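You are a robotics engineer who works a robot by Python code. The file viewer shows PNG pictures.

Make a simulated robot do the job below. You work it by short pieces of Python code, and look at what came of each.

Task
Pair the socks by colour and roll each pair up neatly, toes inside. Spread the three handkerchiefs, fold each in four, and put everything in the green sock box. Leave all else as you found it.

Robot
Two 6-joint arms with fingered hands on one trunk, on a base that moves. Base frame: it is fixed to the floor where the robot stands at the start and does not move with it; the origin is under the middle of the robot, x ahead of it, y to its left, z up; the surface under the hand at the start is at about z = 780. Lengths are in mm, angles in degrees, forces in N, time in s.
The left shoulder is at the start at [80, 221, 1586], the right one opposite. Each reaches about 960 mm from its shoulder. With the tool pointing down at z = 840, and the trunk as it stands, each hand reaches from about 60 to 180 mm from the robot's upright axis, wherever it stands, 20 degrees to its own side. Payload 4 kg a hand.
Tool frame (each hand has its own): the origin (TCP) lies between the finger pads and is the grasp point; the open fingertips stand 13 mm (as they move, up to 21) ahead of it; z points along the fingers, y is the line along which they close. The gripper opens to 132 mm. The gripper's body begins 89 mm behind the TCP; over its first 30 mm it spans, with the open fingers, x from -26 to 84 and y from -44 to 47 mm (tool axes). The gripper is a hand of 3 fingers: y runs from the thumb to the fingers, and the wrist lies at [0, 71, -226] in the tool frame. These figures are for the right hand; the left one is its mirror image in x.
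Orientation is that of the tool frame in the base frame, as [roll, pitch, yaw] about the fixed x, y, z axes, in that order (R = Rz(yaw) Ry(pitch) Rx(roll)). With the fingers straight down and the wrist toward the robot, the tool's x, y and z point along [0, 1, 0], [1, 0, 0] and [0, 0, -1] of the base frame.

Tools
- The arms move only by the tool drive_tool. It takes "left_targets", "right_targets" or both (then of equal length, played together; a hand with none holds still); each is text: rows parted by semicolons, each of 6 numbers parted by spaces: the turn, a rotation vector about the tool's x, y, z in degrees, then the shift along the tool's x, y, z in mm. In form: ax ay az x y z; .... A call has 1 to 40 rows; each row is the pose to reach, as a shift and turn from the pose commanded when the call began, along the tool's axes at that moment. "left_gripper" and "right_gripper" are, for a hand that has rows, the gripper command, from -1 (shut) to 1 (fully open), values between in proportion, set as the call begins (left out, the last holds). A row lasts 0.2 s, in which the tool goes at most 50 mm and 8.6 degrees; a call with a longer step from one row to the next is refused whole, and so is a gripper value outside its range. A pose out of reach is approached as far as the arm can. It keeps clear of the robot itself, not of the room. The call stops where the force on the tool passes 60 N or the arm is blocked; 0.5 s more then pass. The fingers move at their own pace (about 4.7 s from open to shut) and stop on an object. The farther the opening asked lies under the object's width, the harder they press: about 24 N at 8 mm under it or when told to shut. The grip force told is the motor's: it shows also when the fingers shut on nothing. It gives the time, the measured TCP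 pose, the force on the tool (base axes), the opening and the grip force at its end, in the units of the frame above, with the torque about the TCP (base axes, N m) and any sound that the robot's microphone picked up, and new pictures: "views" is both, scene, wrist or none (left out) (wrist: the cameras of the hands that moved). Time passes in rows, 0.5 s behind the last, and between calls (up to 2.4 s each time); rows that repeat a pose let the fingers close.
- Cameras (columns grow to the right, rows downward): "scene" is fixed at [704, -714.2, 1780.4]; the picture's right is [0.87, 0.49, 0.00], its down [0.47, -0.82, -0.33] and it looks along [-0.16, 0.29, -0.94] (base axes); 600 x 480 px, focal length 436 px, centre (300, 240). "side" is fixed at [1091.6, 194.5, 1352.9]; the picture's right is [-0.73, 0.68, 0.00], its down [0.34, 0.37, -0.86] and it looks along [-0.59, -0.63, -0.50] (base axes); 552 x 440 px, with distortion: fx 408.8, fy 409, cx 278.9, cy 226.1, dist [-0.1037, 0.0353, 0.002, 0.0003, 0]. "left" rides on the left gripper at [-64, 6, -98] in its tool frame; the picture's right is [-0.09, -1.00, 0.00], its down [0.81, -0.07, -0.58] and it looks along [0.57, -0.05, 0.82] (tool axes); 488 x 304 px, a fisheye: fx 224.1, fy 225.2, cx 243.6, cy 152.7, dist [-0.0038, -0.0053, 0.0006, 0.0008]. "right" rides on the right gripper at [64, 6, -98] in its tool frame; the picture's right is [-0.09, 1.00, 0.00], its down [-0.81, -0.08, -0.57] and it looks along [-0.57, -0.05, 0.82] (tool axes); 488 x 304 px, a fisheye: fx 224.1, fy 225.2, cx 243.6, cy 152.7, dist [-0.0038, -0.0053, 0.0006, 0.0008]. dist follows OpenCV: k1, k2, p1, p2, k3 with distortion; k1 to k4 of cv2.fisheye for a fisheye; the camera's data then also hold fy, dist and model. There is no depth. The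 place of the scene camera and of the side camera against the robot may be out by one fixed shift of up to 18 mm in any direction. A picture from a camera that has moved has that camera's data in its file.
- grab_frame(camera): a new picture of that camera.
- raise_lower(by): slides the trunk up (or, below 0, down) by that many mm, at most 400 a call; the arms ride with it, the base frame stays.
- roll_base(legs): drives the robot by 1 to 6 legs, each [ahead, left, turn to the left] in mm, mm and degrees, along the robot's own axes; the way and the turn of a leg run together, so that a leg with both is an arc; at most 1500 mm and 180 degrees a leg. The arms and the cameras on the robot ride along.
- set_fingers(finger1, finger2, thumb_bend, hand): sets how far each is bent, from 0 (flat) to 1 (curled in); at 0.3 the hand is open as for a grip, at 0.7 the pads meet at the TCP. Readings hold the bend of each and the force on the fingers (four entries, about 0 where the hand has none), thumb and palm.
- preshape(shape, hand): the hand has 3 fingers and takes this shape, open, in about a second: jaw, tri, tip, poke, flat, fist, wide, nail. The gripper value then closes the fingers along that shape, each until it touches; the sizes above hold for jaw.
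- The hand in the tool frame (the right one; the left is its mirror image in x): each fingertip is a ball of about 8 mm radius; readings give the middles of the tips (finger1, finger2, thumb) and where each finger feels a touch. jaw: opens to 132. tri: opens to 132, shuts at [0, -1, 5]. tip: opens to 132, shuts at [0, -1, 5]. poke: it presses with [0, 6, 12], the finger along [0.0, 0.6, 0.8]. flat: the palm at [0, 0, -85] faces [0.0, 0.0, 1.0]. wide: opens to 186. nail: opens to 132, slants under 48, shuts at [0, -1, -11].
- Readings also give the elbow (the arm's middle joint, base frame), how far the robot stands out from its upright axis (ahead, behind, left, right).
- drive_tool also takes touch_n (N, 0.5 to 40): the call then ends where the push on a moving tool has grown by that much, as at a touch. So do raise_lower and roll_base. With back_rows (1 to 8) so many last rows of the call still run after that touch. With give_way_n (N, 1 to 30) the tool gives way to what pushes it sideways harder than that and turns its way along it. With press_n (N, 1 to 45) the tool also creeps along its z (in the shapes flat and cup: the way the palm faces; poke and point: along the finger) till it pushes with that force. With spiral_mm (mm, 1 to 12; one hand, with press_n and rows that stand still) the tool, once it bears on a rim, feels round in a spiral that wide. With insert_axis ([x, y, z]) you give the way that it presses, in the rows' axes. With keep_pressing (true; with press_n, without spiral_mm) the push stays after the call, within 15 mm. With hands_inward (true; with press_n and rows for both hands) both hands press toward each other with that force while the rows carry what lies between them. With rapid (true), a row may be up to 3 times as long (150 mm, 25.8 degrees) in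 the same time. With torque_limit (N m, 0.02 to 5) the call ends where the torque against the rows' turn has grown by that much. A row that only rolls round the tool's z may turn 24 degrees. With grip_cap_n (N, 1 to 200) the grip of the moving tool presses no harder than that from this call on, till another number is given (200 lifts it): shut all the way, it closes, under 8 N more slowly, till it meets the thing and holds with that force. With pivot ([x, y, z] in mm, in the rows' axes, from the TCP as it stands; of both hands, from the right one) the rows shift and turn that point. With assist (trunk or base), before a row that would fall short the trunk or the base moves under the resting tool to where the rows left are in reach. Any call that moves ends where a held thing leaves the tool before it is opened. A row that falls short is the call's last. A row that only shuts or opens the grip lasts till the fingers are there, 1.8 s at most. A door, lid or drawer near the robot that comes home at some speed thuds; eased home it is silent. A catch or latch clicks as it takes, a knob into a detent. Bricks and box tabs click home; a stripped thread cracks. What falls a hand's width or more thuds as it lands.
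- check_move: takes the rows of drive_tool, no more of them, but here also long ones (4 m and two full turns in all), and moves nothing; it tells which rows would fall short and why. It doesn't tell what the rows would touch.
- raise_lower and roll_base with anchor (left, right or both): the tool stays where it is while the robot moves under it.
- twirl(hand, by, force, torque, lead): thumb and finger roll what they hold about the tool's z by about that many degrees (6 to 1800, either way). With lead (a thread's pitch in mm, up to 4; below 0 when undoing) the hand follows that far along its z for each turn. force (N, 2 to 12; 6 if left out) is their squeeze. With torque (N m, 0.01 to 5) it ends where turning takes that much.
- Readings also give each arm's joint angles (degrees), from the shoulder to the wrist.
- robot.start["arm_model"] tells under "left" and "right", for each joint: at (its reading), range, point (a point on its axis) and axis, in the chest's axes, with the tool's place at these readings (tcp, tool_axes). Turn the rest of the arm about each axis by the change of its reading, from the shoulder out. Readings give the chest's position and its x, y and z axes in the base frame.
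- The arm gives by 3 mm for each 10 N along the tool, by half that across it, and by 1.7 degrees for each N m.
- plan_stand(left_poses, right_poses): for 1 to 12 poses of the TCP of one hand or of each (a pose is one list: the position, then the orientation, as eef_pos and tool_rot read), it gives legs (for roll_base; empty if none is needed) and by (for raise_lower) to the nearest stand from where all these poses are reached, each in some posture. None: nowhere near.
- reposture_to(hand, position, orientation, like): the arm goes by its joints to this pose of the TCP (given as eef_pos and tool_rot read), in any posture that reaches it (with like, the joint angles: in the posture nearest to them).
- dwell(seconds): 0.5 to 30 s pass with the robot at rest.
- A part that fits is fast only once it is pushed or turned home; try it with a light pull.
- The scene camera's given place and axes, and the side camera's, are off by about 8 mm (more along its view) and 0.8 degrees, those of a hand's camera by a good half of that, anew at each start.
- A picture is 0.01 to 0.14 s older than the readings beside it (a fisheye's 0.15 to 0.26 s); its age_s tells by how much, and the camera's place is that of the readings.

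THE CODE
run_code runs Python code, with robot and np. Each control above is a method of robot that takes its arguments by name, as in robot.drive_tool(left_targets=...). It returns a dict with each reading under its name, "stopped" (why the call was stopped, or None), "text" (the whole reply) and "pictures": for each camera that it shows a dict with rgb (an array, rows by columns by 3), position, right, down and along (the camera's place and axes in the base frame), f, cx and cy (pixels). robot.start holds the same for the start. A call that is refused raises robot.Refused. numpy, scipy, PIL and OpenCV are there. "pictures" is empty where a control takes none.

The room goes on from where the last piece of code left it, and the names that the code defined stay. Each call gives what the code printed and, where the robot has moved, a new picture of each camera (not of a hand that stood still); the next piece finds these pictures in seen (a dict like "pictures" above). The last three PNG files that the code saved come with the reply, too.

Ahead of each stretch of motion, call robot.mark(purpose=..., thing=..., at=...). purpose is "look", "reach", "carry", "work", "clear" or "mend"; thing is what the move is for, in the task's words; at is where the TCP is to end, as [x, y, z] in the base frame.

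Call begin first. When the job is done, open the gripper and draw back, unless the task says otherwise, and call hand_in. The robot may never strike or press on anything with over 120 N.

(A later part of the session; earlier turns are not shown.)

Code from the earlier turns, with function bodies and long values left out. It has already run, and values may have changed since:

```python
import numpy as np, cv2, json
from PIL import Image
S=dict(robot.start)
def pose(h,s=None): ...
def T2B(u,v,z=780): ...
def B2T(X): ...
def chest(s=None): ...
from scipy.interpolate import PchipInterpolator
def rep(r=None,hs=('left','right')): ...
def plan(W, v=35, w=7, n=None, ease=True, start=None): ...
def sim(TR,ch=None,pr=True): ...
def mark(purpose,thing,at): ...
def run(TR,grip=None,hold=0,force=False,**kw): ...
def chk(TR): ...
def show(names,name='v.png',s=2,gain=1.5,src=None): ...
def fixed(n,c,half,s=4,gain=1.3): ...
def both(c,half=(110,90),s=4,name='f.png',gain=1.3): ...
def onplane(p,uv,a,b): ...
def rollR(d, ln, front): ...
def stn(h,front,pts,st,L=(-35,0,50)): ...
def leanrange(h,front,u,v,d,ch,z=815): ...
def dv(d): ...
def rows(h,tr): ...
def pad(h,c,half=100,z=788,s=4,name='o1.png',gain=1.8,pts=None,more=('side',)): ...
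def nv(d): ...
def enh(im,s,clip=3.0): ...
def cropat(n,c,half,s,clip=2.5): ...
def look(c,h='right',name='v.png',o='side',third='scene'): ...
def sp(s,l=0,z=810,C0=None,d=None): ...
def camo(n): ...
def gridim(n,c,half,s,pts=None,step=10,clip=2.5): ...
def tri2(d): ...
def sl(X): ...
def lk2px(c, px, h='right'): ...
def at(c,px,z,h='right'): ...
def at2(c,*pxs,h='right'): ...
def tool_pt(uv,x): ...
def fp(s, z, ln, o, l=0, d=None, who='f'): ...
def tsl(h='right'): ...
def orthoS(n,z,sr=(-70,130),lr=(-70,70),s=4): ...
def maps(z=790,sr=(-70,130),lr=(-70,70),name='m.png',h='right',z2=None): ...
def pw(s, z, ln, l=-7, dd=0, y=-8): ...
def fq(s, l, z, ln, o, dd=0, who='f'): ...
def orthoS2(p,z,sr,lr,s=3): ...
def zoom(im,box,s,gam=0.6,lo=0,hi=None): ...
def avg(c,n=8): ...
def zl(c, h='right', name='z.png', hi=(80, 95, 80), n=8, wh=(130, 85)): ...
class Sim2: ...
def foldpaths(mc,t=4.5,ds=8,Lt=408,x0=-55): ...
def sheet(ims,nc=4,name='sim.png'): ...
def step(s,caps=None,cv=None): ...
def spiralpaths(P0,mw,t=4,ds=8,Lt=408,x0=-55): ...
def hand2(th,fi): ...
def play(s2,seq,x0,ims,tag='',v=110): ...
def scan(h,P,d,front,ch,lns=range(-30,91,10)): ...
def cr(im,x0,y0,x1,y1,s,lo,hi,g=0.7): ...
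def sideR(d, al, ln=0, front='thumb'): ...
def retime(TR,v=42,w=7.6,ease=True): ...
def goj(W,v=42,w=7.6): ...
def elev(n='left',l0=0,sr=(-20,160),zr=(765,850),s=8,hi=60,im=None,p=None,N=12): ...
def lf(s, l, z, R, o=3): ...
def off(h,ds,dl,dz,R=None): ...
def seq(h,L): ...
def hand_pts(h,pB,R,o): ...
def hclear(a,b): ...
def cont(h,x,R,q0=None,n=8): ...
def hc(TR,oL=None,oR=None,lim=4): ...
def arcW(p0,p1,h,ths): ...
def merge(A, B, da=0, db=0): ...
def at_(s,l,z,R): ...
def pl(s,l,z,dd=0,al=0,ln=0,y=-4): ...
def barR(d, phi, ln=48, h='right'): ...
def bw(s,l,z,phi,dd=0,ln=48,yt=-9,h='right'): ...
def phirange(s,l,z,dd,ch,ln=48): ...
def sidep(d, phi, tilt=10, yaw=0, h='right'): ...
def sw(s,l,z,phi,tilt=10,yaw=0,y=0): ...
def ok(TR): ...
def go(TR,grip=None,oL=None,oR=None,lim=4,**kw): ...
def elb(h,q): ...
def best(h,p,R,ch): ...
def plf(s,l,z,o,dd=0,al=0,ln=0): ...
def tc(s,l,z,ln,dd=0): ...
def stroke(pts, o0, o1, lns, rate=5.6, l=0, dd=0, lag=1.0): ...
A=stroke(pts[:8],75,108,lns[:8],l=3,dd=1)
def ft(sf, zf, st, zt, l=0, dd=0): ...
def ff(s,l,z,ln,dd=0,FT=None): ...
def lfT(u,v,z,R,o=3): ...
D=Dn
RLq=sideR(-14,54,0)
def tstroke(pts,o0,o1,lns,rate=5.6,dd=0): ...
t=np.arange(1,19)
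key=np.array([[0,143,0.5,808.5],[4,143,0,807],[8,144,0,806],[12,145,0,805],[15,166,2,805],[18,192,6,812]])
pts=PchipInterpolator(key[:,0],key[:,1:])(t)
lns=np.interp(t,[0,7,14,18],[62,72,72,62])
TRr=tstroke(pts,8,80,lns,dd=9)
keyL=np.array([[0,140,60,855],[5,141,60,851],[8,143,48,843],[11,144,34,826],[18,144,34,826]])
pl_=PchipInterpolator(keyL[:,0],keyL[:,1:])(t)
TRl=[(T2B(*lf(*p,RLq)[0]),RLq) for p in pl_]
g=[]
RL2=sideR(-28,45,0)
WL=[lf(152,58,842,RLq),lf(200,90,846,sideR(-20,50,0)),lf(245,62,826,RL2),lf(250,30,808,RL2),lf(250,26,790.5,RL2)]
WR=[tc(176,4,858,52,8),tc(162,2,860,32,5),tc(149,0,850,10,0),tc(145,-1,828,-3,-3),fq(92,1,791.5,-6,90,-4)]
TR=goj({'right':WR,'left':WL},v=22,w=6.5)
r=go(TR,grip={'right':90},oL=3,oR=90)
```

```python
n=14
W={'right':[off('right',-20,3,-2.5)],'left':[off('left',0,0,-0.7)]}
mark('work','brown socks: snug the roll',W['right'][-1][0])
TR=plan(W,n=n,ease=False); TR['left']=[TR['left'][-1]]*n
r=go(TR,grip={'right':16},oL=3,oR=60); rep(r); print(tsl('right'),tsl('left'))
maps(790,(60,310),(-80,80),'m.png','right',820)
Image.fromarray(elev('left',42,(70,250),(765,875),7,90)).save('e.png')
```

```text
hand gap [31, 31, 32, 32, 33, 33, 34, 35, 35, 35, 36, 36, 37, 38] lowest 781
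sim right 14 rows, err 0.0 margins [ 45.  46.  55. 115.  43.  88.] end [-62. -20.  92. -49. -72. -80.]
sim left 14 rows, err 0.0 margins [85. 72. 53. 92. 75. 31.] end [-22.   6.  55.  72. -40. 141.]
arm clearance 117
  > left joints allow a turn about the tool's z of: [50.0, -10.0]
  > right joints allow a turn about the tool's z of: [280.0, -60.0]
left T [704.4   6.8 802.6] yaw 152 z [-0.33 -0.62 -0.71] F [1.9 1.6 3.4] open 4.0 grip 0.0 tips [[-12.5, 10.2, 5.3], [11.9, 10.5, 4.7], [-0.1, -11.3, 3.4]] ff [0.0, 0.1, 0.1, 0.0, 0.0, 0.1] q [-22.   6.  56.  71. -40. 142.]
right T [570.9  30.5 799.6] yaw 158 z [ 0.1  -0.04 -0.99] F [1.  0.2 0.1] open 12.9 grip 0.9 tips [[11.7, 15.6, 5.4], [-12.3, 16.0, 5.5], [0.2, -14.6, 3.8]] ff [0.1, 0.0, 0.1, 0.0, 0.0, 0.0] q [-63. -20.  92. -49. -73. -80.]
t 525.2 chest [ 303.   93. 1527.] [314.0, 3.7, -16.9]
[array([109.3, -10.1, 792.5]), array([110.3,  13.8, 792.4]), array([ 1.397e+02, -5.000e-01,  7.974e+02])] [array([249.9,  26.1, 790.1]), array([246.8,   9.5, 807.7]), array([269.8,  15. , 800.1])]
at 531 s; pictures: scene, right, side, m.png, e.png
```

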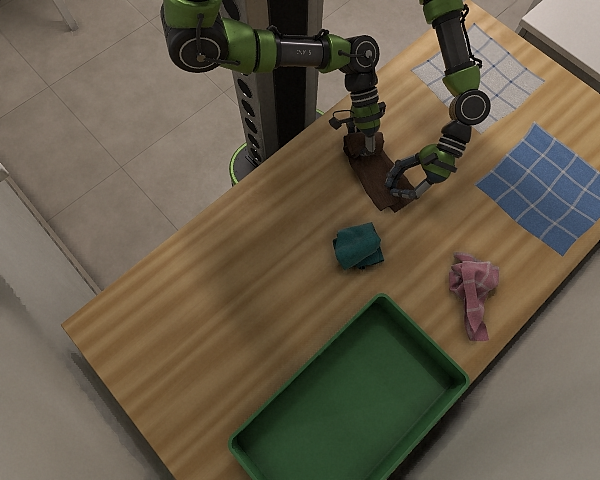

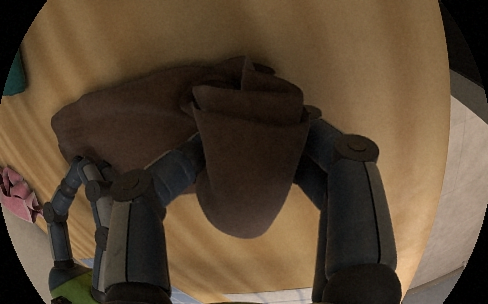

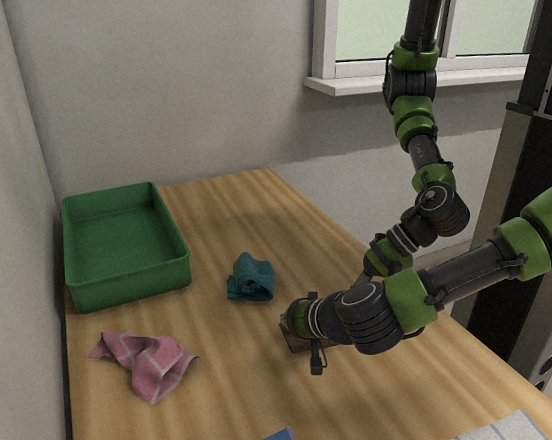

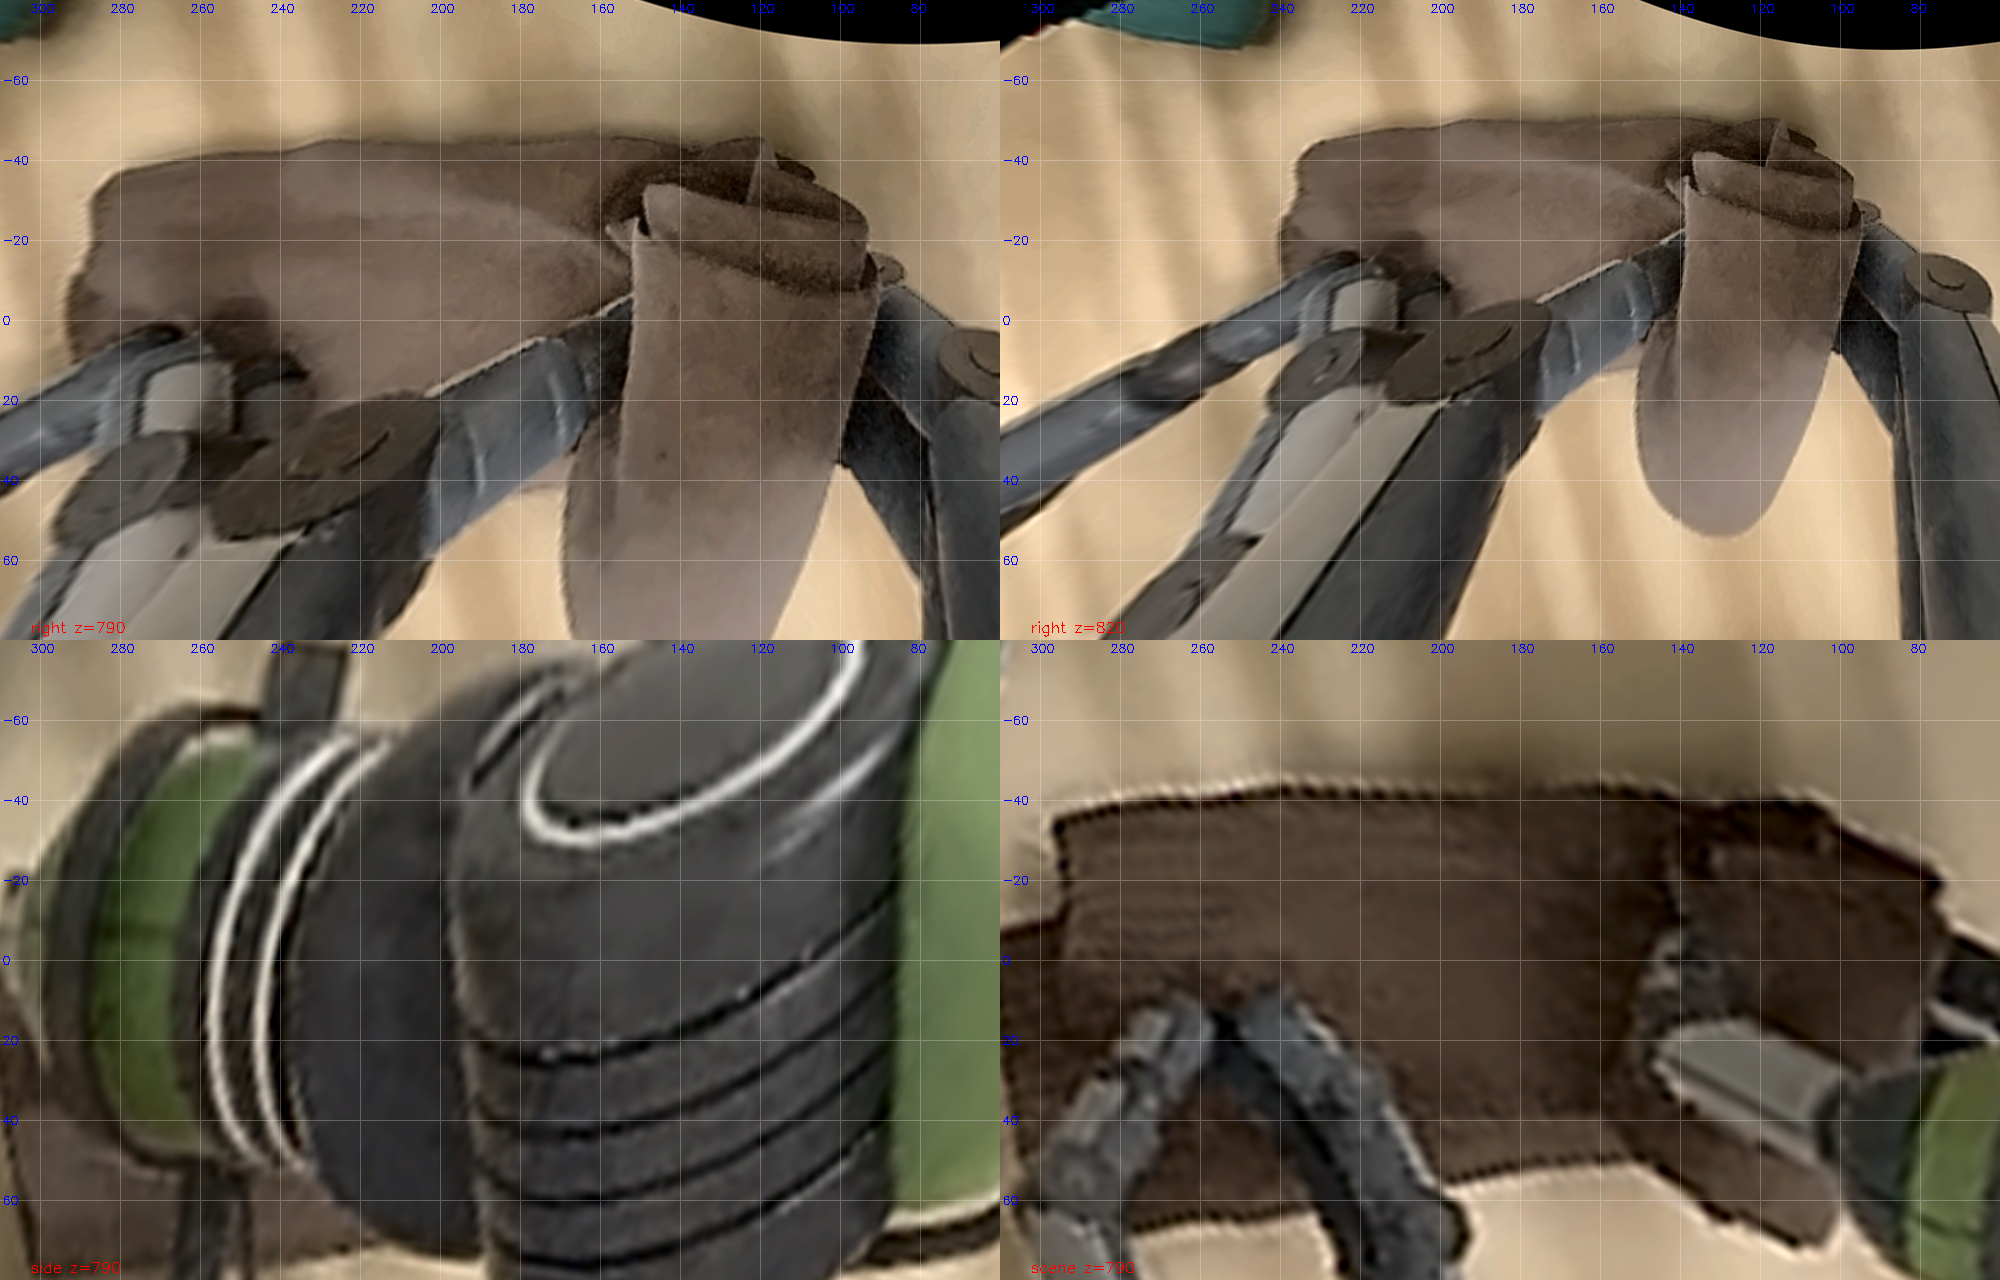

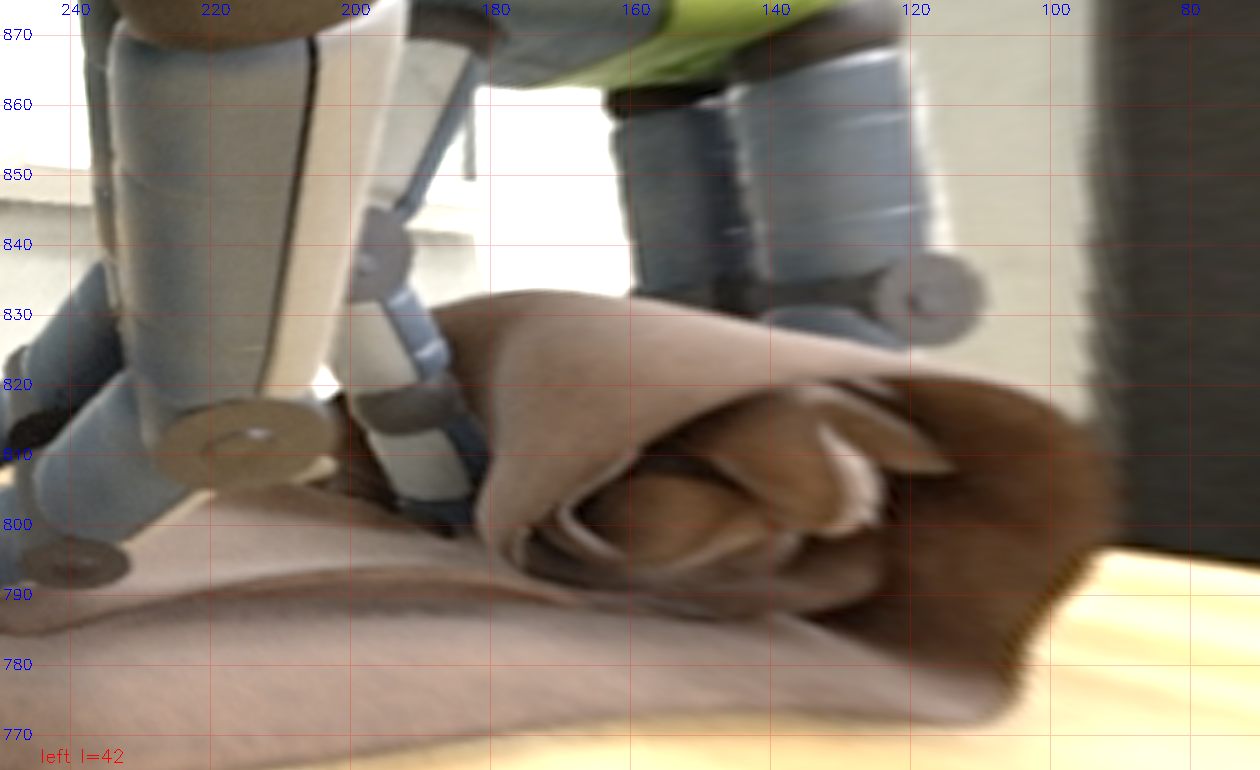

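```python
key=np.array([[0,110,792.5,2,-4],[3,111,793,2,-2],[6,117,798,2,1],[9,128,806,2,4],[12,143,815,3,7],[15,162,821,5,9]])
t=np.arange(1,16); K=PchipInterpolator(key[:,0],key[:,1:])(t)
TRr=[]
for i,(s,z,l,dd) in enumerate(K):
    o=min(76,14+5.6*(i+1)); P,R=fq(s,l,z,-6,o,dd); TRr.append((T2B(*P),R))
WL=[lf(252,36,815,RL2),lf(238,78,846,RL2),lf(205,112,860,sideR(-14,52,0))]
TRl=plan({'left':WL},n=7)['left']; TRl=TRl+[TRl[-1]]*(15-len(TRl))
TR={'right':TRr,'left':TRl}
mark('work','brown socks: roll on with the fingertips',B2T(TR['right'][-1][0]))
r=go(TR,grip={'right':76},oL=3,oR=50); rep(r); print(tsl('right'))
maps(790,(90,340),(-70,90),'m.png','right',820)
Image.fromarray(elev('left',48,(110,290),(765,875),7,90)).save('e.png')
```

```text
hand gap [40, 44, 52, 58, 65, 70, 71, 69, 68, 67, 66, 65, 65, 65, 65] lowest 781
sim right 15 rows, err 0.3 margins [ 46.  45.  51. 115.  43.  62.] end [ -41.  -19.   96.  -44.  -53. -110.]
sim left 15 rows, err 0.2 margins [86. 56. 58. 96. 63. 18.] end [ -4. -10.  83.  68. -50. 154.]
arm clearance 98
  > left joints allow a turn about the tool's z of: [110.0, -10.0]
  > right joints allow a turn about the tool's z of: [120.0, -30.0]
left T [689.2 106.3 870.9] yaw 166 z [-0.19 -0.77 -0.61] F [ 1.8  1.8 -0.5] open 3.3 grip 0.1 tips [[-12.5, 10.2, 5.3], [11.9, 10.5, 4.7], [-0.1, -11.3, 3.4]] ff [0.1, 0.0, 0.0, 0.0, 0.0, 0.1] q [ -3. -11.  83.  68. -50. 153.]
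right T [651.3  15.6 830.8] yaw 171 z [ 0.1  -0.02 -1.  ] F [ 0.3  0.5 -0.3] open 76.9 grip 0.0 tips [[12.3, 46.6, 4.8], [-12.0, 45.0, 4.8], [0.0, -46.6, 3.9]] ff [0.1, 0.1, 0.0, 0.1, 0.1, 0.0] q [ -42.  -19.   96.  -44.  -54. -110.]
t 535.2 chest [ 303.   93. 1527.] [314.0, 3.7, -16.9]
[array([162.3,  -7.7, 821.4]), array([160.3,  16.5, 821.5]), array([252.2,  18.2, 831.5])]
at 536 s; pictures: scene, right, left, side, m.png, e.png
```

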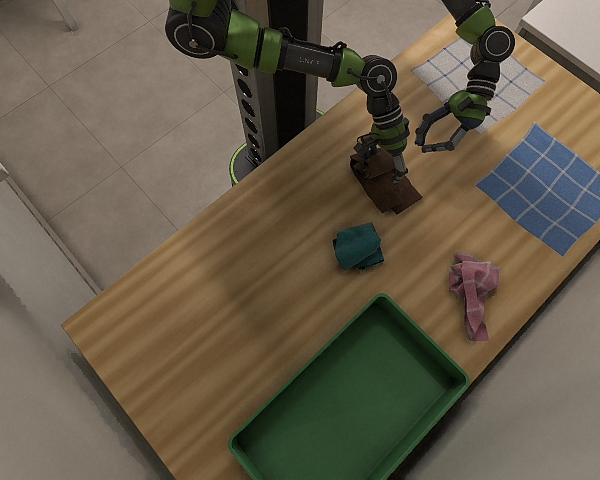

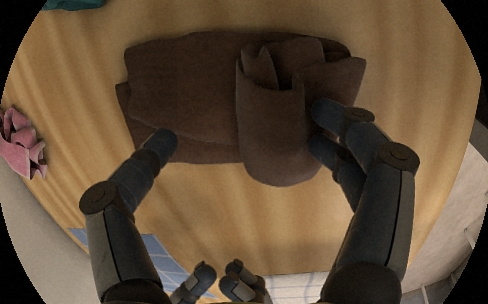

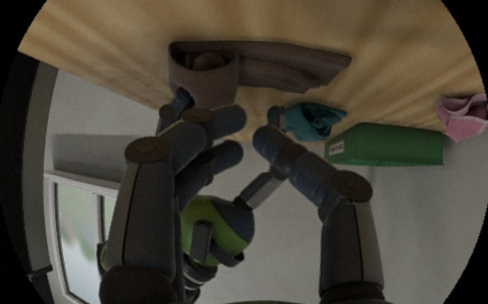

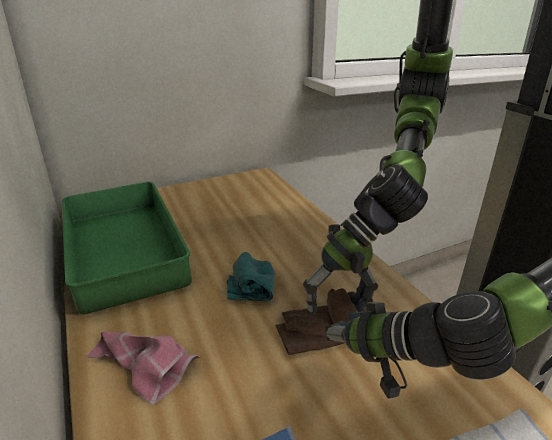

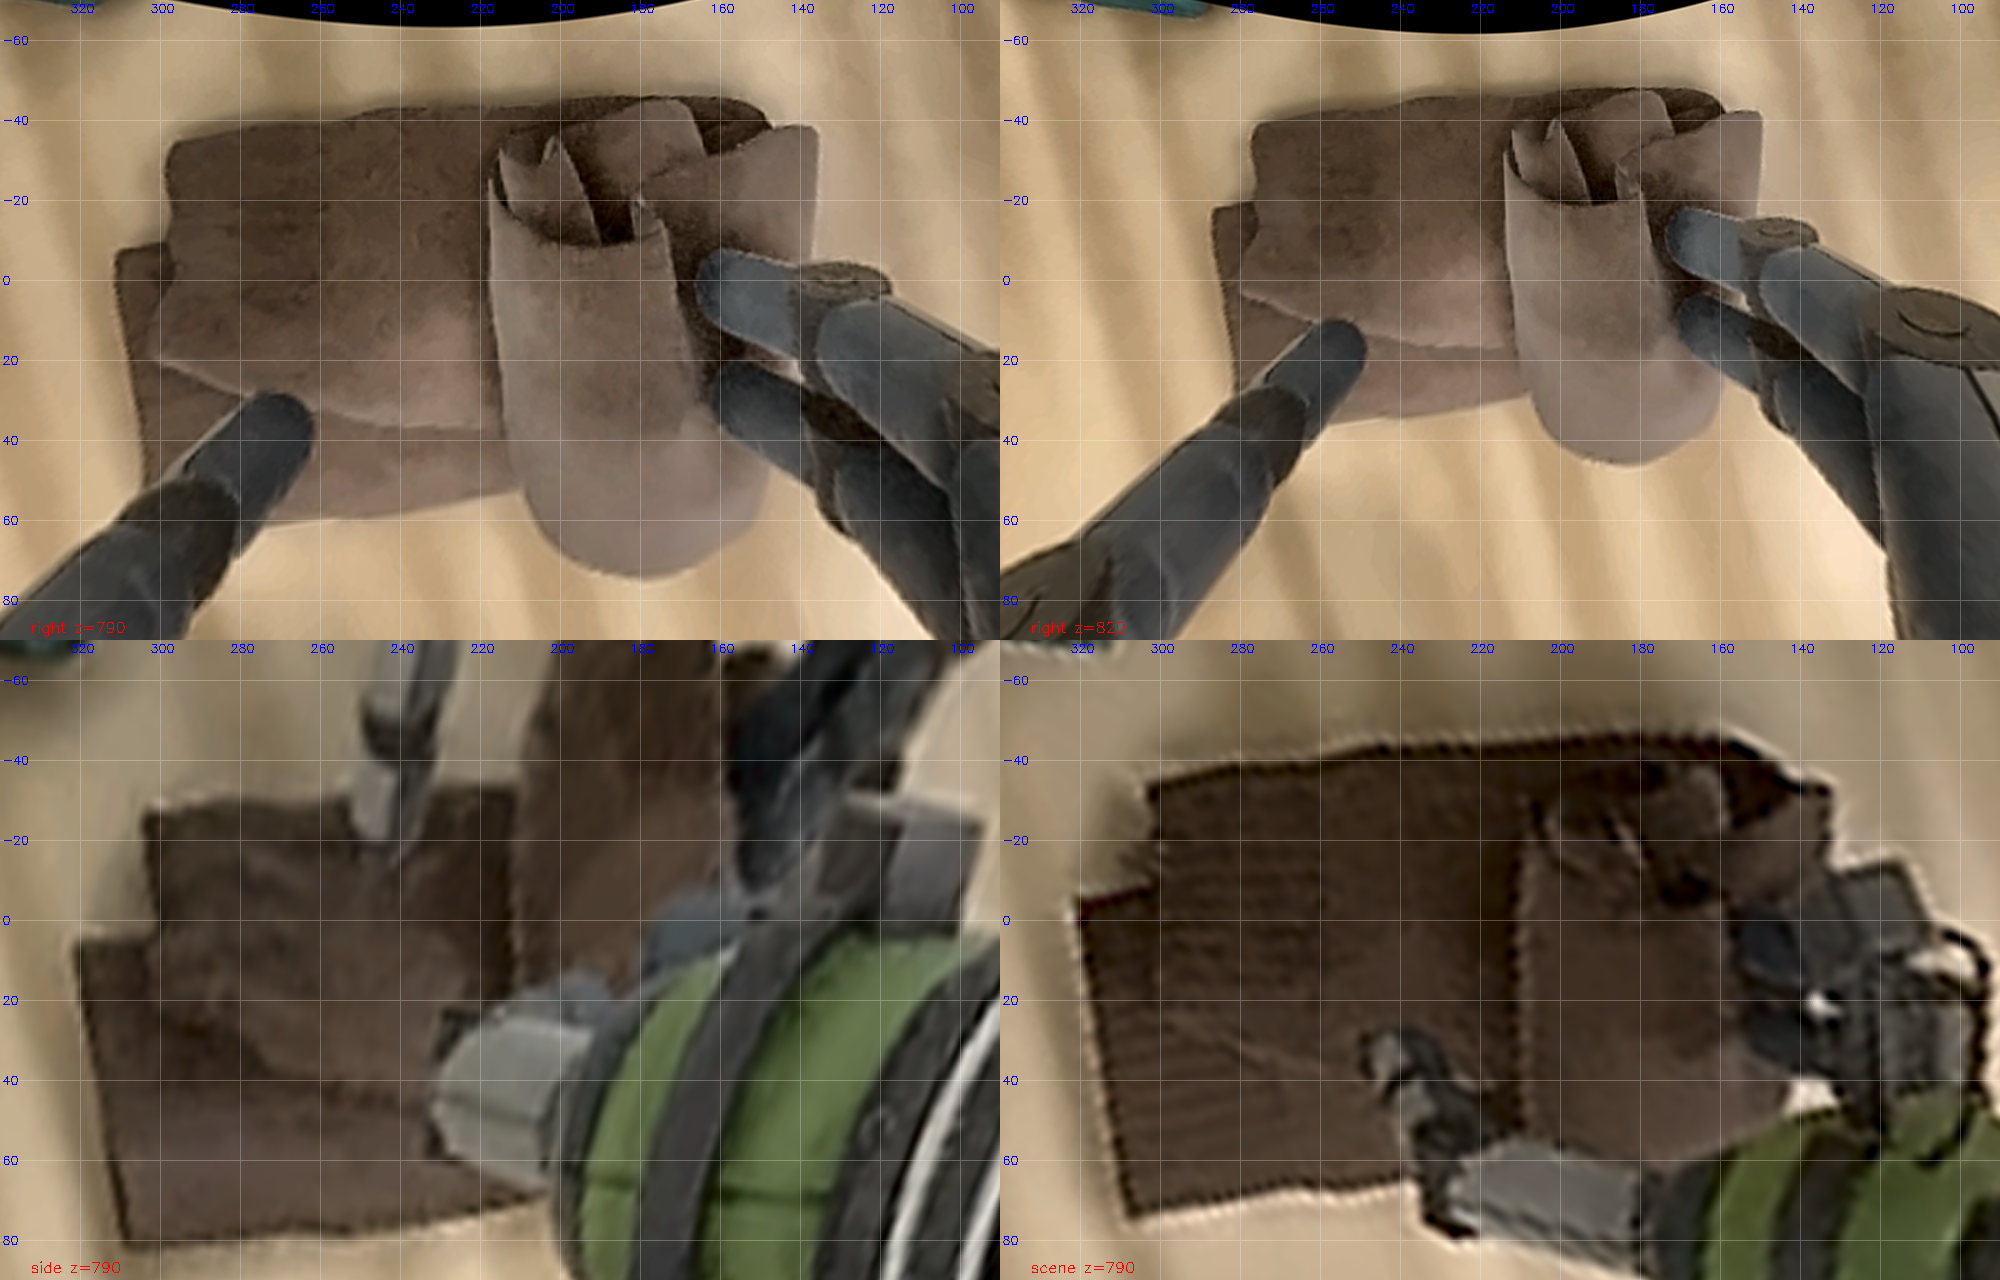

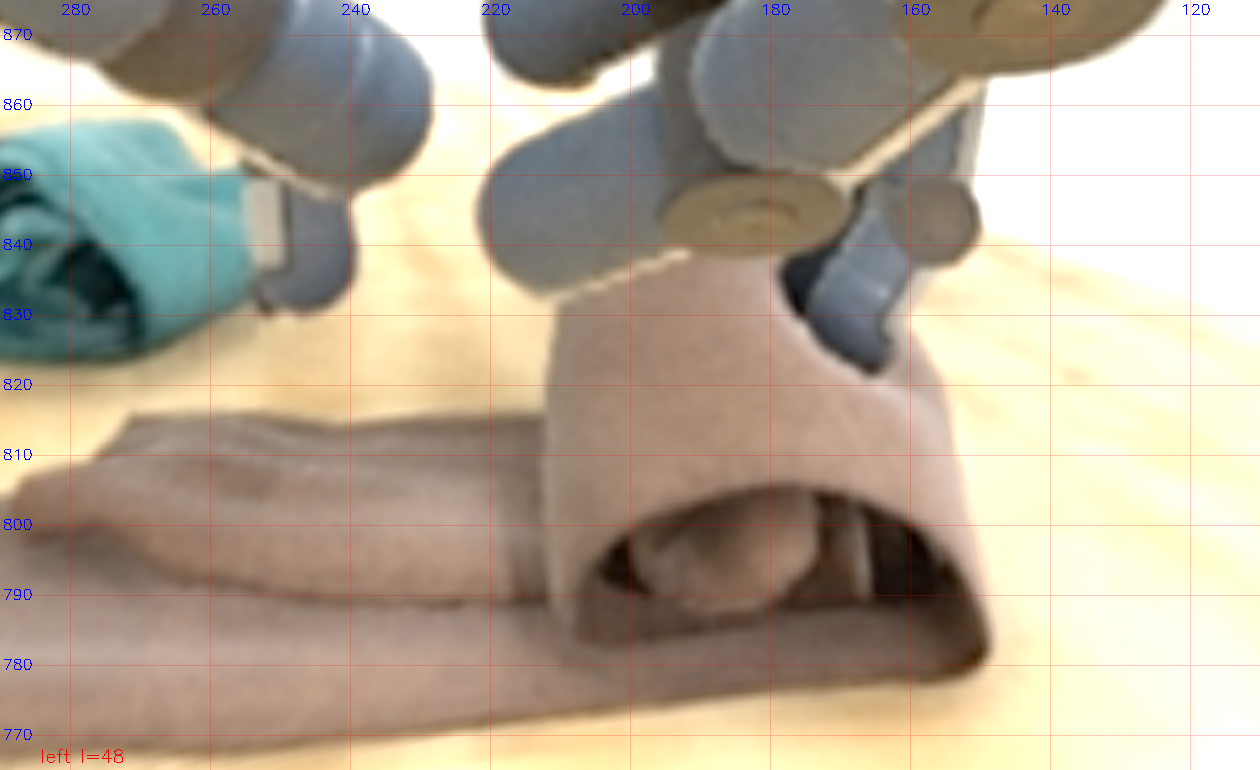

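```python
C=np.array(sp(180,8,0)[:2])-180*dv(D+7); D=D+7; print(C,D,tsl('right'))
def cycle(sr,sf,l=0,dd=0,ot=24,zt=821,fw=52,zf=792,scoop=True,ln=-7):
    f0=np.mean(tsl('right')[:2],axis=0); o0=S['right_opening']; o1=sf+13-(sr-12)-16
    key=np.array([[0,f0[0],f0[1],f0[2]],[2,sr-2,l,f0[2]-2],[4,sr-13,l,805],[6,sr-12,l,zf]])
    K=PchipInterpolator(key[:,0],key[:,1:])(np.arange(1,7)); A=[]
    for i,(s,l_,z) in enumerate(K):
        o=o0+np.sign(o1-o0)*min(abs(o1-o0),5.6*(i+1)); P,R=fq(s,l_,z,ln,o,dd); A.append((T2B(*P),R))
    n=int(np.ceil((o1-ot)/5.6)); B=[]; s1=sr+10
    for i in range(n):
        o=max(ot,o1-5.6*(i+1)); f=(o1-o)/(o1-ot); P,R=fq(sr-12+22*f,l,zf+3*f,ln,o,dd); B.append((T2B(*P),R))
    key=np.array([[0,s1,zf+3],[2,s1+1,zf+3.5],[5,s1+7,zf+8],[8,s1+18,zt-14],[11,s1+33,zt-6],[14,s1+fw,zt]])
    K=PchipInterpolator(key[:,0],key[:,1:])(np.arange(1,15)); E=[]
    for i,(s,z) in enumerate(K):
        o=min(78,ot+5.6*(i+1)); P,R=fq(s,l,z,ln,o,dd); E.append((T2B(*P),R))
    hc({'right':A+B+E},3,o1); assert ok({'right':(A+B+E)[:40]})
    r=run({'right':A},grip={'right':o1}); assert not r['stopped'],r['stopped']
    r=run({'right':B},grip={'right':ot}); print('tucked',tsl('right'),S['right_opening'],B2T(S['right_ft_force']).round(1)); assert not r['stopped'],r['stopped']
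    e1=elev('left',48,(sr-40,sr+140),(765,875),4,90); Image.fromarray(e1).save('e1.png')
    if scoop: r=run({'right':E},grip={'right':78})
    return r
mark('work','brown socks: roll on with the fingertips',sp(245,0,830))
r=cycle(141,213,l=-3,dd=0); rep(r,['right']); print(tsl('right'))
maps(790,(110,360),(-80,80),'m.png','right',820)
Image.fromarray(elev('left',42,(150,330),(765,875),7,90)).save('e.png')
```

```text
[448.94033363  54.86379546] -11 [array([160.6, -13.5, 821.4]), array([161.5,  10.9, 821.5]), array([252.9,   1.3, 831.5])]
hand gap [71, 71, 69, 67, 65, 62, 62, 62, 62, 63, 63, 63, 63, 63, 64, 64, 64, 63, 62, 61, 61, 61, 61, 61, 63, 64, 65, 66, 65, 63, 60] lowest 782
sim right 6 rows, err 0.2 margins [ 58.  45.  50. 114.  58.  67.] end [-48. -20.  92. -50. -55. -97.]
arm clearance 105
sim right 11 rows, err 0.1 margins [ 57.  45.  55. 114.  59.  75.] end [-50. -21.  92. -50. -56. -96.]
arm clearance 115
tucked [array([153.7, -14.8, 794.9]), array([155.9,   8.6, 794.9]), array([188.6,  -2.9, 799.7])] 19.1 [0.3 1.  1.5]
sim right 14 rows, err 0.2 margins [ 58.  46.  53. 114.  59.  58.] end [ -35.  -15.   93.  -43.  -50. -114.]
arm clearance 100
  > right joints allow a turn about the tool's z of: [310.0, -30.0]
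right T [692.7   3.9 831.4] yaw 169 z [ 0.12 -0.02 -0.99] F [-0.2  1.   0.1] open 77.5 grip 0.0 tips [[12.0, 47.7, 5.1], [-12.0, 47.4, 5.5], [0.1, -47.6, 3.8]] ff [0.0, 0.1, 0.0, 0.1, 0.0, 0.0] q [ -35.  -16.   94.  -43.  -50. -114.]
t 543.7 chest [ 303.   93. 1527.] [313.9, 3.7, -16.9]
[array([202.3, -15.5, 820.6]), array([202.6,   8.5, 820.2]), array([296.7,  -3.6, 833.3])]
at 549 s; pictures: scene, right, side, e1.png, m.png, e.png
```

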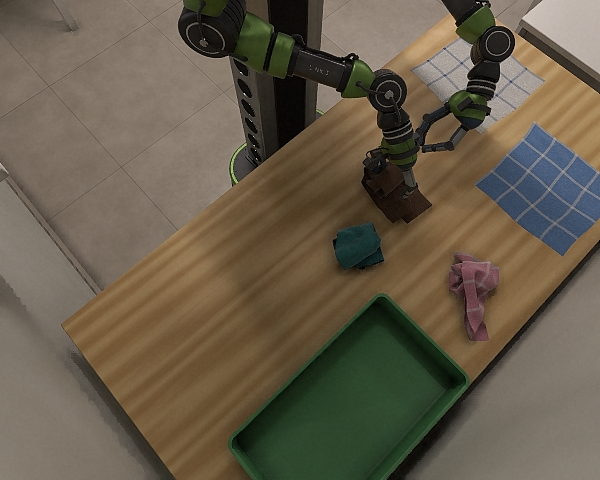

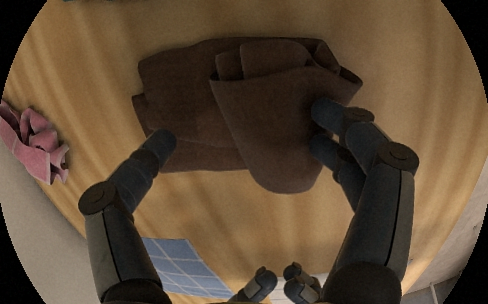

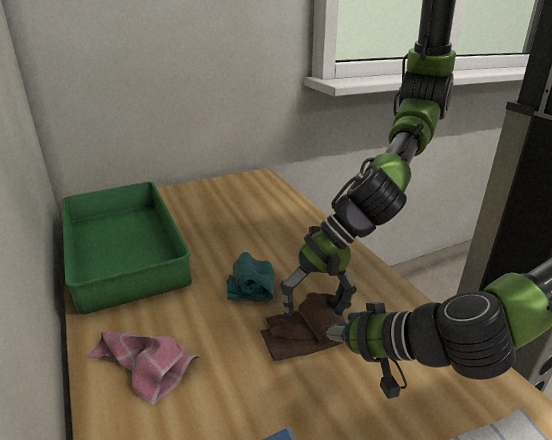

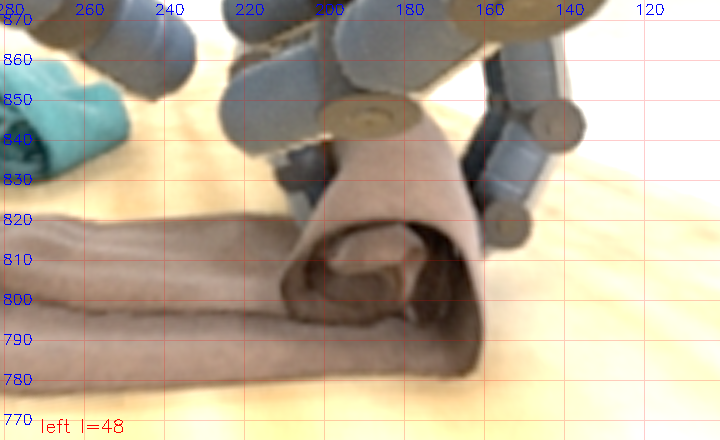

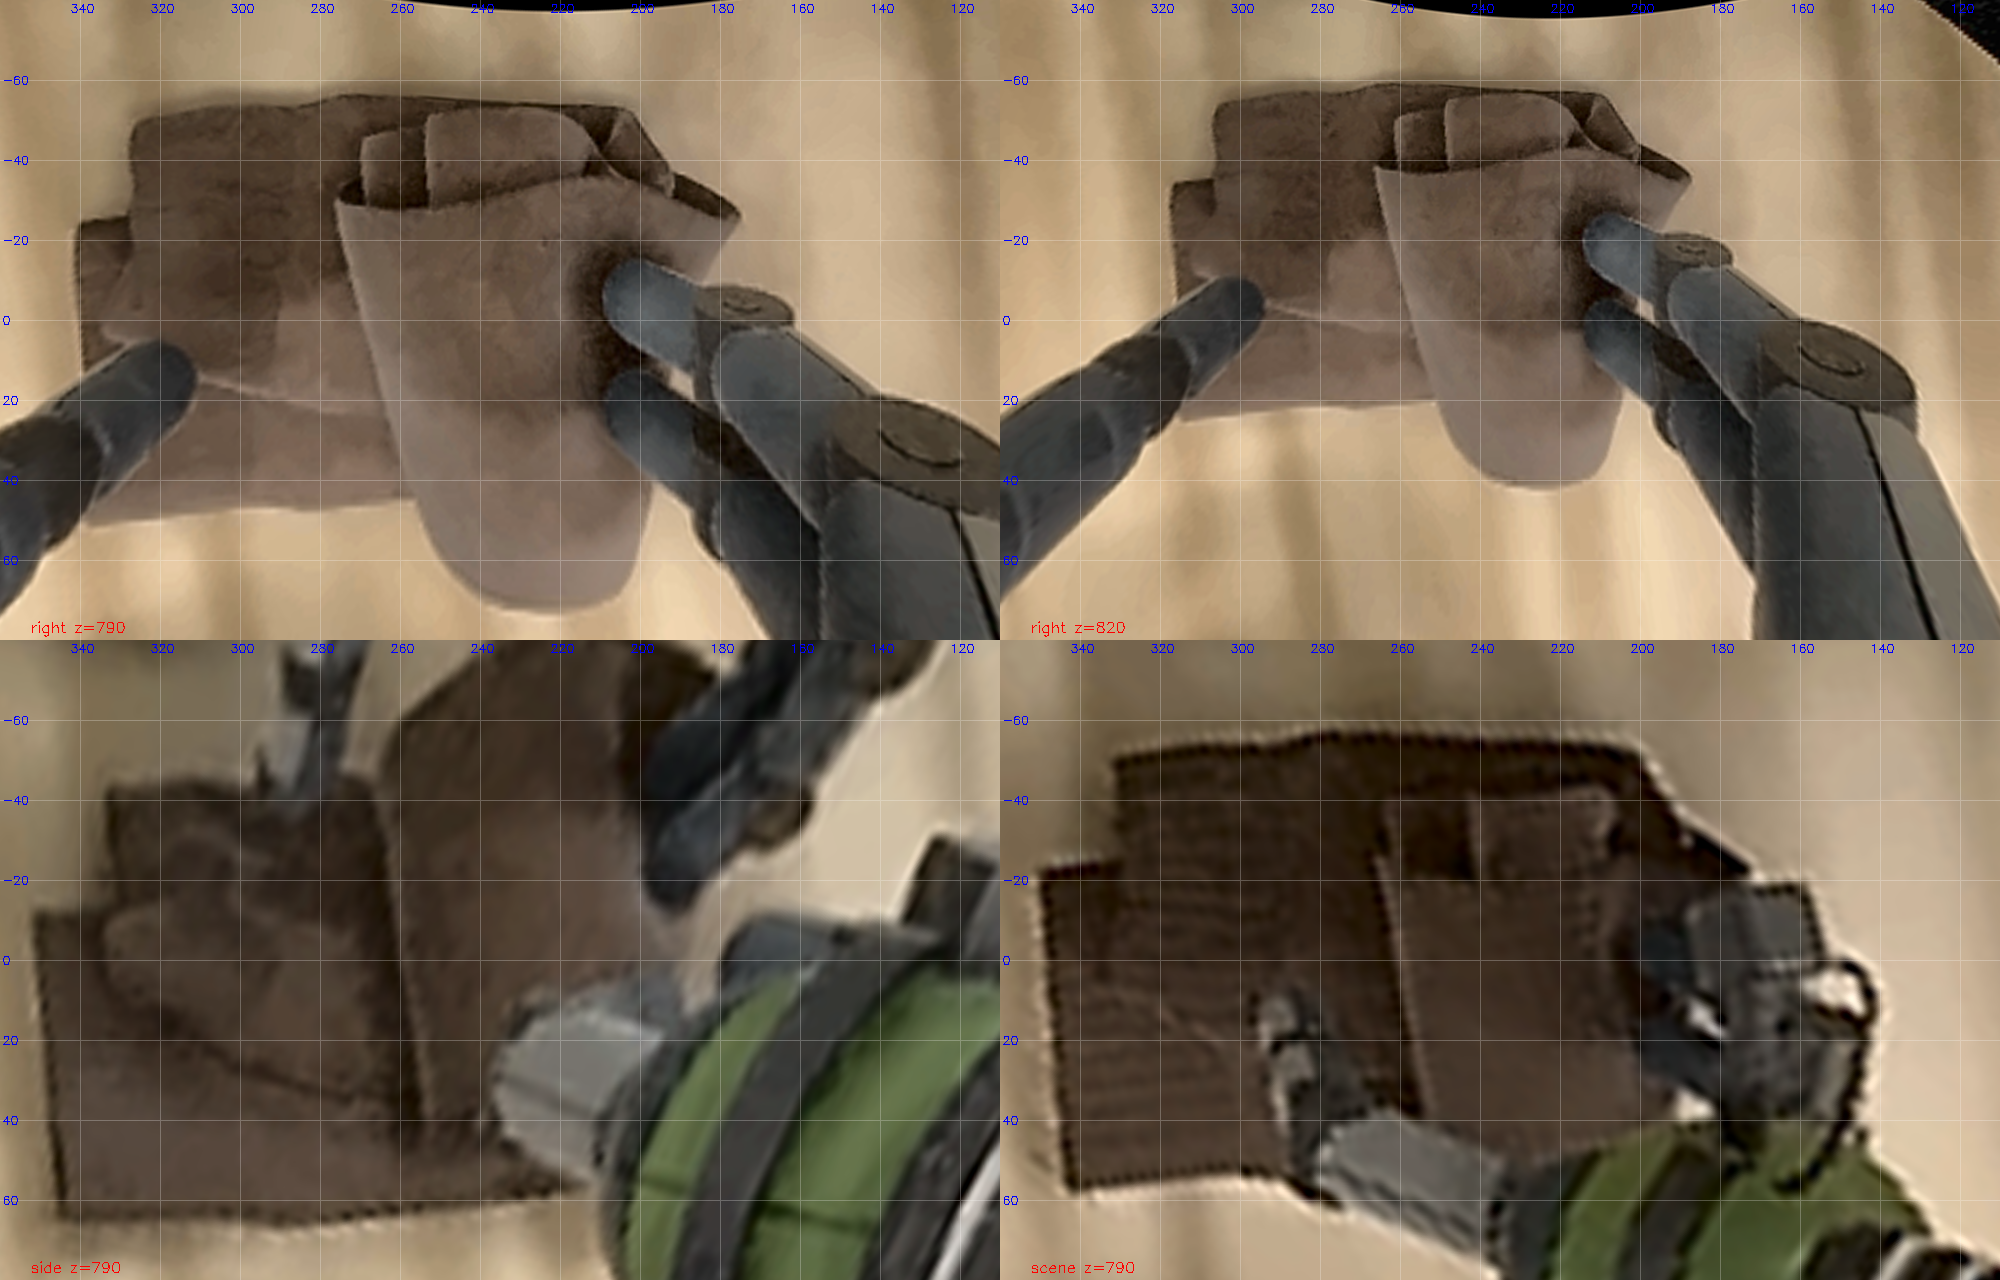

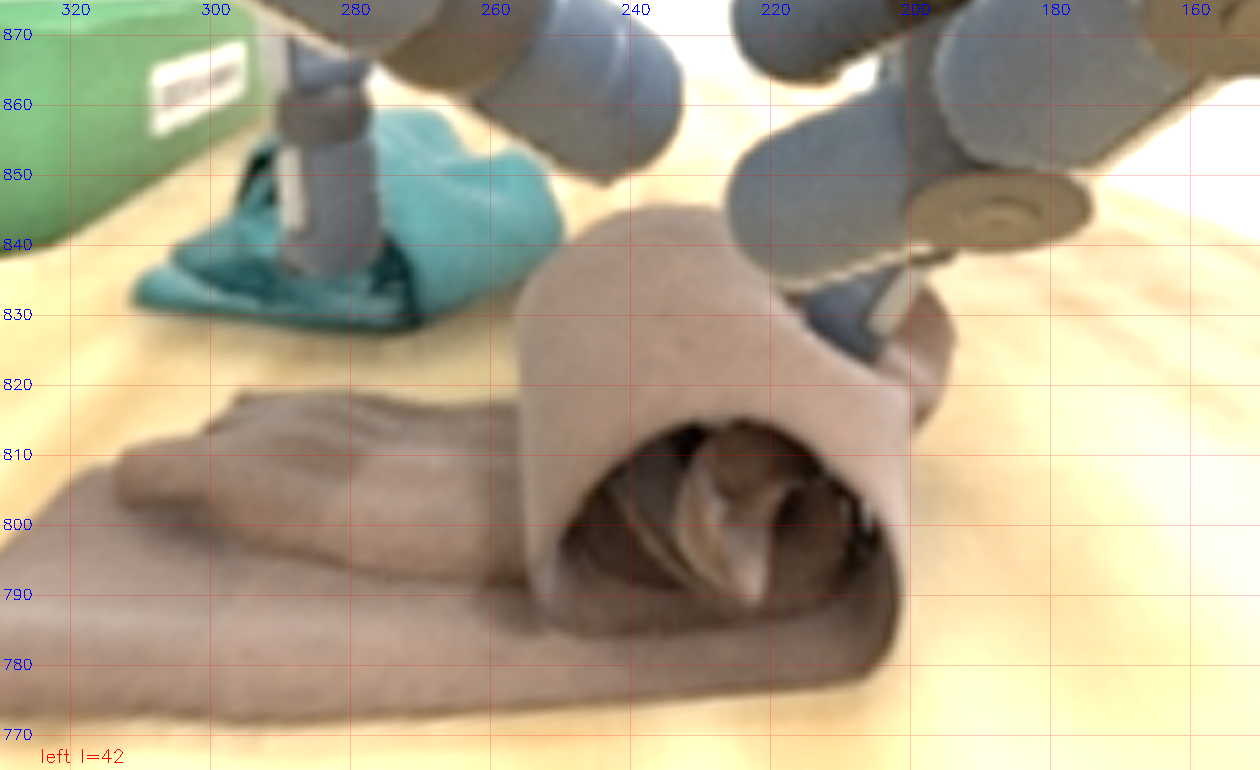

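```python
ch=chest()
for hd in (-40,-30,-20):
    for al in (45,52):
        R=sideR(hd,al,0); P,_=lf(338,33,789,R); m,q=best('left',T2B(*P),R,ch); print(hd,al,round(m),np.round(q))
def cyc(sr,sf,l=0,dd=0,ot=20,zt=822,fw=54,zf=792,ln=-7,oe=64,push=16,f0=None,o0=None):
    f0=np.mean(tsl('right')[:2],axis=0) if f0 is None else f0; o0=S['right_opening'] if o0 is None else o0; o1=sf+13-(sr-12)-16
    key=np.array([[0,f0[0],f0[1],f0[2]],[2,sr-2,l,f0[2]-2],[4,sr-13,l,805],[6,sr-12,l,zf]])
    K=PchipInterpolator(key[:,0],key[:,1:])(np.arange(1,7)); A=[]
    for i,(s,l_,z) in enumerate(K):
        o=o0+np.sign(o1-o0)*min(abs(o1-o0),5.6*(i+1)); P,R=fq(s,l_,z,ln,o,dd); A.append((T2B(*P),R))
    n=int(np.ceil((o1-ot)/5.6)); B=[]; s1=sr-12+push
    for i in range(n):
        o=max(ot,o1-5.6*(i+1)); f=(o1-o)/(o1-ot); P,R=fq(sr-12+push*f,l,zf+2.5*f,ln,o,dd); B.append((T2B(*P),R))
    key=np.array([[0,s1,zf+2.5],[2,s1+2,zf+3.5],[5,s1+9,zf+9],[8,s1+21,zt-13],[11,s1+38,zt-5],[14,s1+fw,zt]])
    K=PchipInterpolator(key[:,0],key[:,1:])(np.arange(1,15)); E=[]; os_=[]
    for i,(s,z) in enumerate(K):
        o=min(oe,ot+5.6*(i+1)); P,R=fq(s,l,z,ln,o,dd); E.append((T2B(*P),R)); os_.append(o)
    return A,B,E,o1,os_
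RL3=sideR(-25,50,0)
WL=[lf(280,85,850,sideR(-18,51,0)),lf(332,48,822,RL3),lf(338,35,802,RL3),lf(338,33,788.5,RL3)]
TRl=goj({'left':WL},v=30,w=6)['left']; print(len(TRl))
A,B,E,o1,os_=cyc(188,264,l=-3,dd=3,fw=58)
Lp=hand_pts('left',*TRl[-1],3)
print([round(hclear(Lp,hand_pts('right',*x,o1))) for x in A],[round(hclear(Lp,hand_pts('right',*x,o))) for x,o in zip(E,os_)],o1)
```

```text
-40 45 -219 [-16.  30.  21.  75. -49. 122.]
-40 52 -237 [-14.  36.   7.  83. -53. 114.]
-30 45 0 [-16.  34.  10.  89. -42. 112.]
-30 52 -218 [-14.  27.  22.  85. -47. 122.]
-20 45 26 [-17.  19.  36.  80. -35. 132.]
-20 52 4 [-15.  29.  14.  99. -42. 113.]
Traceback (most recent call last):
  File "code231", line 21, in <module>
    TRl=goj({'left':WL},v=30,w=6)['left']; print(len(TRl))
        ~~~^^^^^^^^^^^^^^^^^^^^^^
  File "code128", line 13, in goj
    def goj(W,v=42,w=7.6): return retime(planj(W,n=80),v,w)
                                         ~~~~~^^^^^^^^
  File "code17", line 11, in planj
    if s_<-100: raise Exception('far %s %d %s'%(h,i,s_))
                ^^^^^^^^^^^^^^^^^^^^^^^^^^^^^^^^^^^^^^^^
Exception: far left 3 -204.7282800473664
at 549 s; pictures: none, as the robot has not moved
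```

```python
for hd in (-20,-14,-8):
    for al in (38,43,48):
        R=sideR(hd,al,0); P,_=lf(336,34,788.5,R); m,q=best('left',T2B(*P),R,ch); print(hd,al,round(m),np.round(q))
```

```text
-20 38 26 [-20.  15.  46.  65. -31. 146.]
-20 43 30 [-18.  18.  40.  76. -34. 136.]
-20 48 21 [-16.  21.  31.  87. -38. 127.]
-14 38 18 [-21.  13.  50.  61. -26. 154.]
-14 43 29 [-19.  14.  45.  74. -29. 143.]
-14 48 29 [-17.  16.  39.  86. -32. 133.]
-8 38 7 [-23.  10.  53.  54. -21. 165.]
-8 43 22 [-20.  11.  50.  71. -23. 150.]
-8 48 27 [-18.  13.  44.  86. -27. 137.]
at 549 s; pictures: none, as the robot has not moved
```

```python
RL3=sideR(-14,46,0)
WL=[lf(280,85,850,sideR(-14,50,0)),lf(330,50,822,RL3),lf(337,36,802,RL3),lf(337,34,788.2,RL3)]
TRl=goj({'left':WL},v=32,w=6)['left']; print(len(TRl))
A,B,E,o1,os_=cyc(188,264,l=-3,dd=3,fw=58)
Lp=hand_pts('left',*TRl[-1],3)
g=[round(hclear(Lp,hand_pts('right',*x,o))) for x,o in zip(E,os_)]; print(g,o1)
N=max(len(A),len(TRl)); A2=A+[A[-1]]*(N-len(A)); TRl=TRl+[TRl[-1]]*(N-len(TRl))
mark('work','brown socks: hold the cuff, roll on',sp(290,0,830))
assert min(g)>=6
r=go({'right':A2,'left':TRl},grip={'right':o1},oL=3,oR=o1); print(B2T(S['left_ft_force']).round(1),tsl('left'),tsl('right'))
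fz=B2T(S['left_ft_force'])[2]; pL,RL_=pose('left'); dzl=-np.clip((3.5-fz)/2.2,0,2.5)
assert ok({'right':B+E})
r=run({'right':B,'left':[(pL+np.array([0,0,dzl]),RL_)]*len(B)},grip={'right':20}); print('tucked',tsl('right'),S['right_opening'],B2T(S['left_ft_force']).round(1))
Image.fromarray(elev('left',45,(160,340),(765,875),4,90)).save('e1.png')
r=run({'right':E},grip={'right':64}); rep(r); print(tsl('right'))
maps(790,(130,380),(-80,80),'m.png','right',820)
Image.fromarray(elev('left',45,(180,360),(765,875),7,90)).save('e.png')
```

```text
left path box [690.  17. 800.] [795. 106. 871.]
7
[42, 39, 37, 34, 33, 30, 25, 21, 19, 16, 13, 12, 11, 11] 85
hand gap [66, 62, 43, 31, 30, 26, 28] lowest 778
sim right 7 rows, err 0.2 margins [ 69.  49.  53. 118.  66.  56.] end [ -38.  -16.   89.  -46.  -47. -109.]
sim left 7 rows, err 0.1 margins [89. 57. 39. 82. 66. 17.] end [-18.  16.  41.  82. -31. 136.]
arm clearance 96
[0.5 1.3 4.6] [array([336.7,  32.6, 789.2]), array([335.5,  16.2, 807.2]), array([357.7,  24.3, 799.5])] [array([175.7, -14. , 793.6]), array([173.4,  10.9, 794.2]), array([277. ,   2.6, 806.8])]
sim right 12 rows, err 0.0 margins [ 66.  48.  57. 116.  67.  63.] end [ -41.  -18.   90.  -48.  -48. -106.]
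sim left 12 rows, err 0.0 margins [89. 82. 39. 82. 84. 36.] end [-18.  16.  41.  82. -31. 136.]
arm clearance 126
tucked [array([193.8, -15.4, 793.3]), array([193.2,   7.9, 793.8]), array([228.9,  -1.7, 798.8])] 17.8 [1.6 1.9 4.3]
sim right 14 rows, err 0.1 margins [ 67.  48.  56. 117.  67.  48.] end [ -29.  -11.   90.  -38.  -45. -124.]
arm clearance 70
  > right joints allow a turn about the tool's z of: [320.0, -20.0]
left T [795.4  15.8 802.1] yaw 166 z [-0.17 -0.7  -0.69] F [2.  2.  4.5] open 3.3 grip 0.1 tips [[-12.0, 9.9, 4.7], [11.9, 10.5, 4.7], [-0.1, -11.3, 3.4]] ff [0.0, 0.1, 0.0, 0.1, 0.0, 0.1] q [-18.  15.  43.  81. -31. 137.]
right T [732.   -1.2 831. ] yaw 172 z [ 0.12 -0.02 -0.99] F [-1.   1.2  0.4] open 63.4 grip 0.0 tips [[12.1, 39.6, 5.5], [-12.3, 39.7, 6.0], [0.0, -40.8, 3.6]] ff [0.0, 0.1, 0.1, 0.0, 0.0, 0.1] q [ -29.  -12.   90.  -39.  -45. -123.]
t 558.6 chest [ 304.   93. 1527.] [313.9, 3.7, -16.9]
[array([250.7, -15.2, 820.8]), array([249.3,   9.1, 820.1]), array([329.4,   1.2, 832.4])]
at 559 s; pictures: scene, right, left, side, e1.png, m.png, e.png
```

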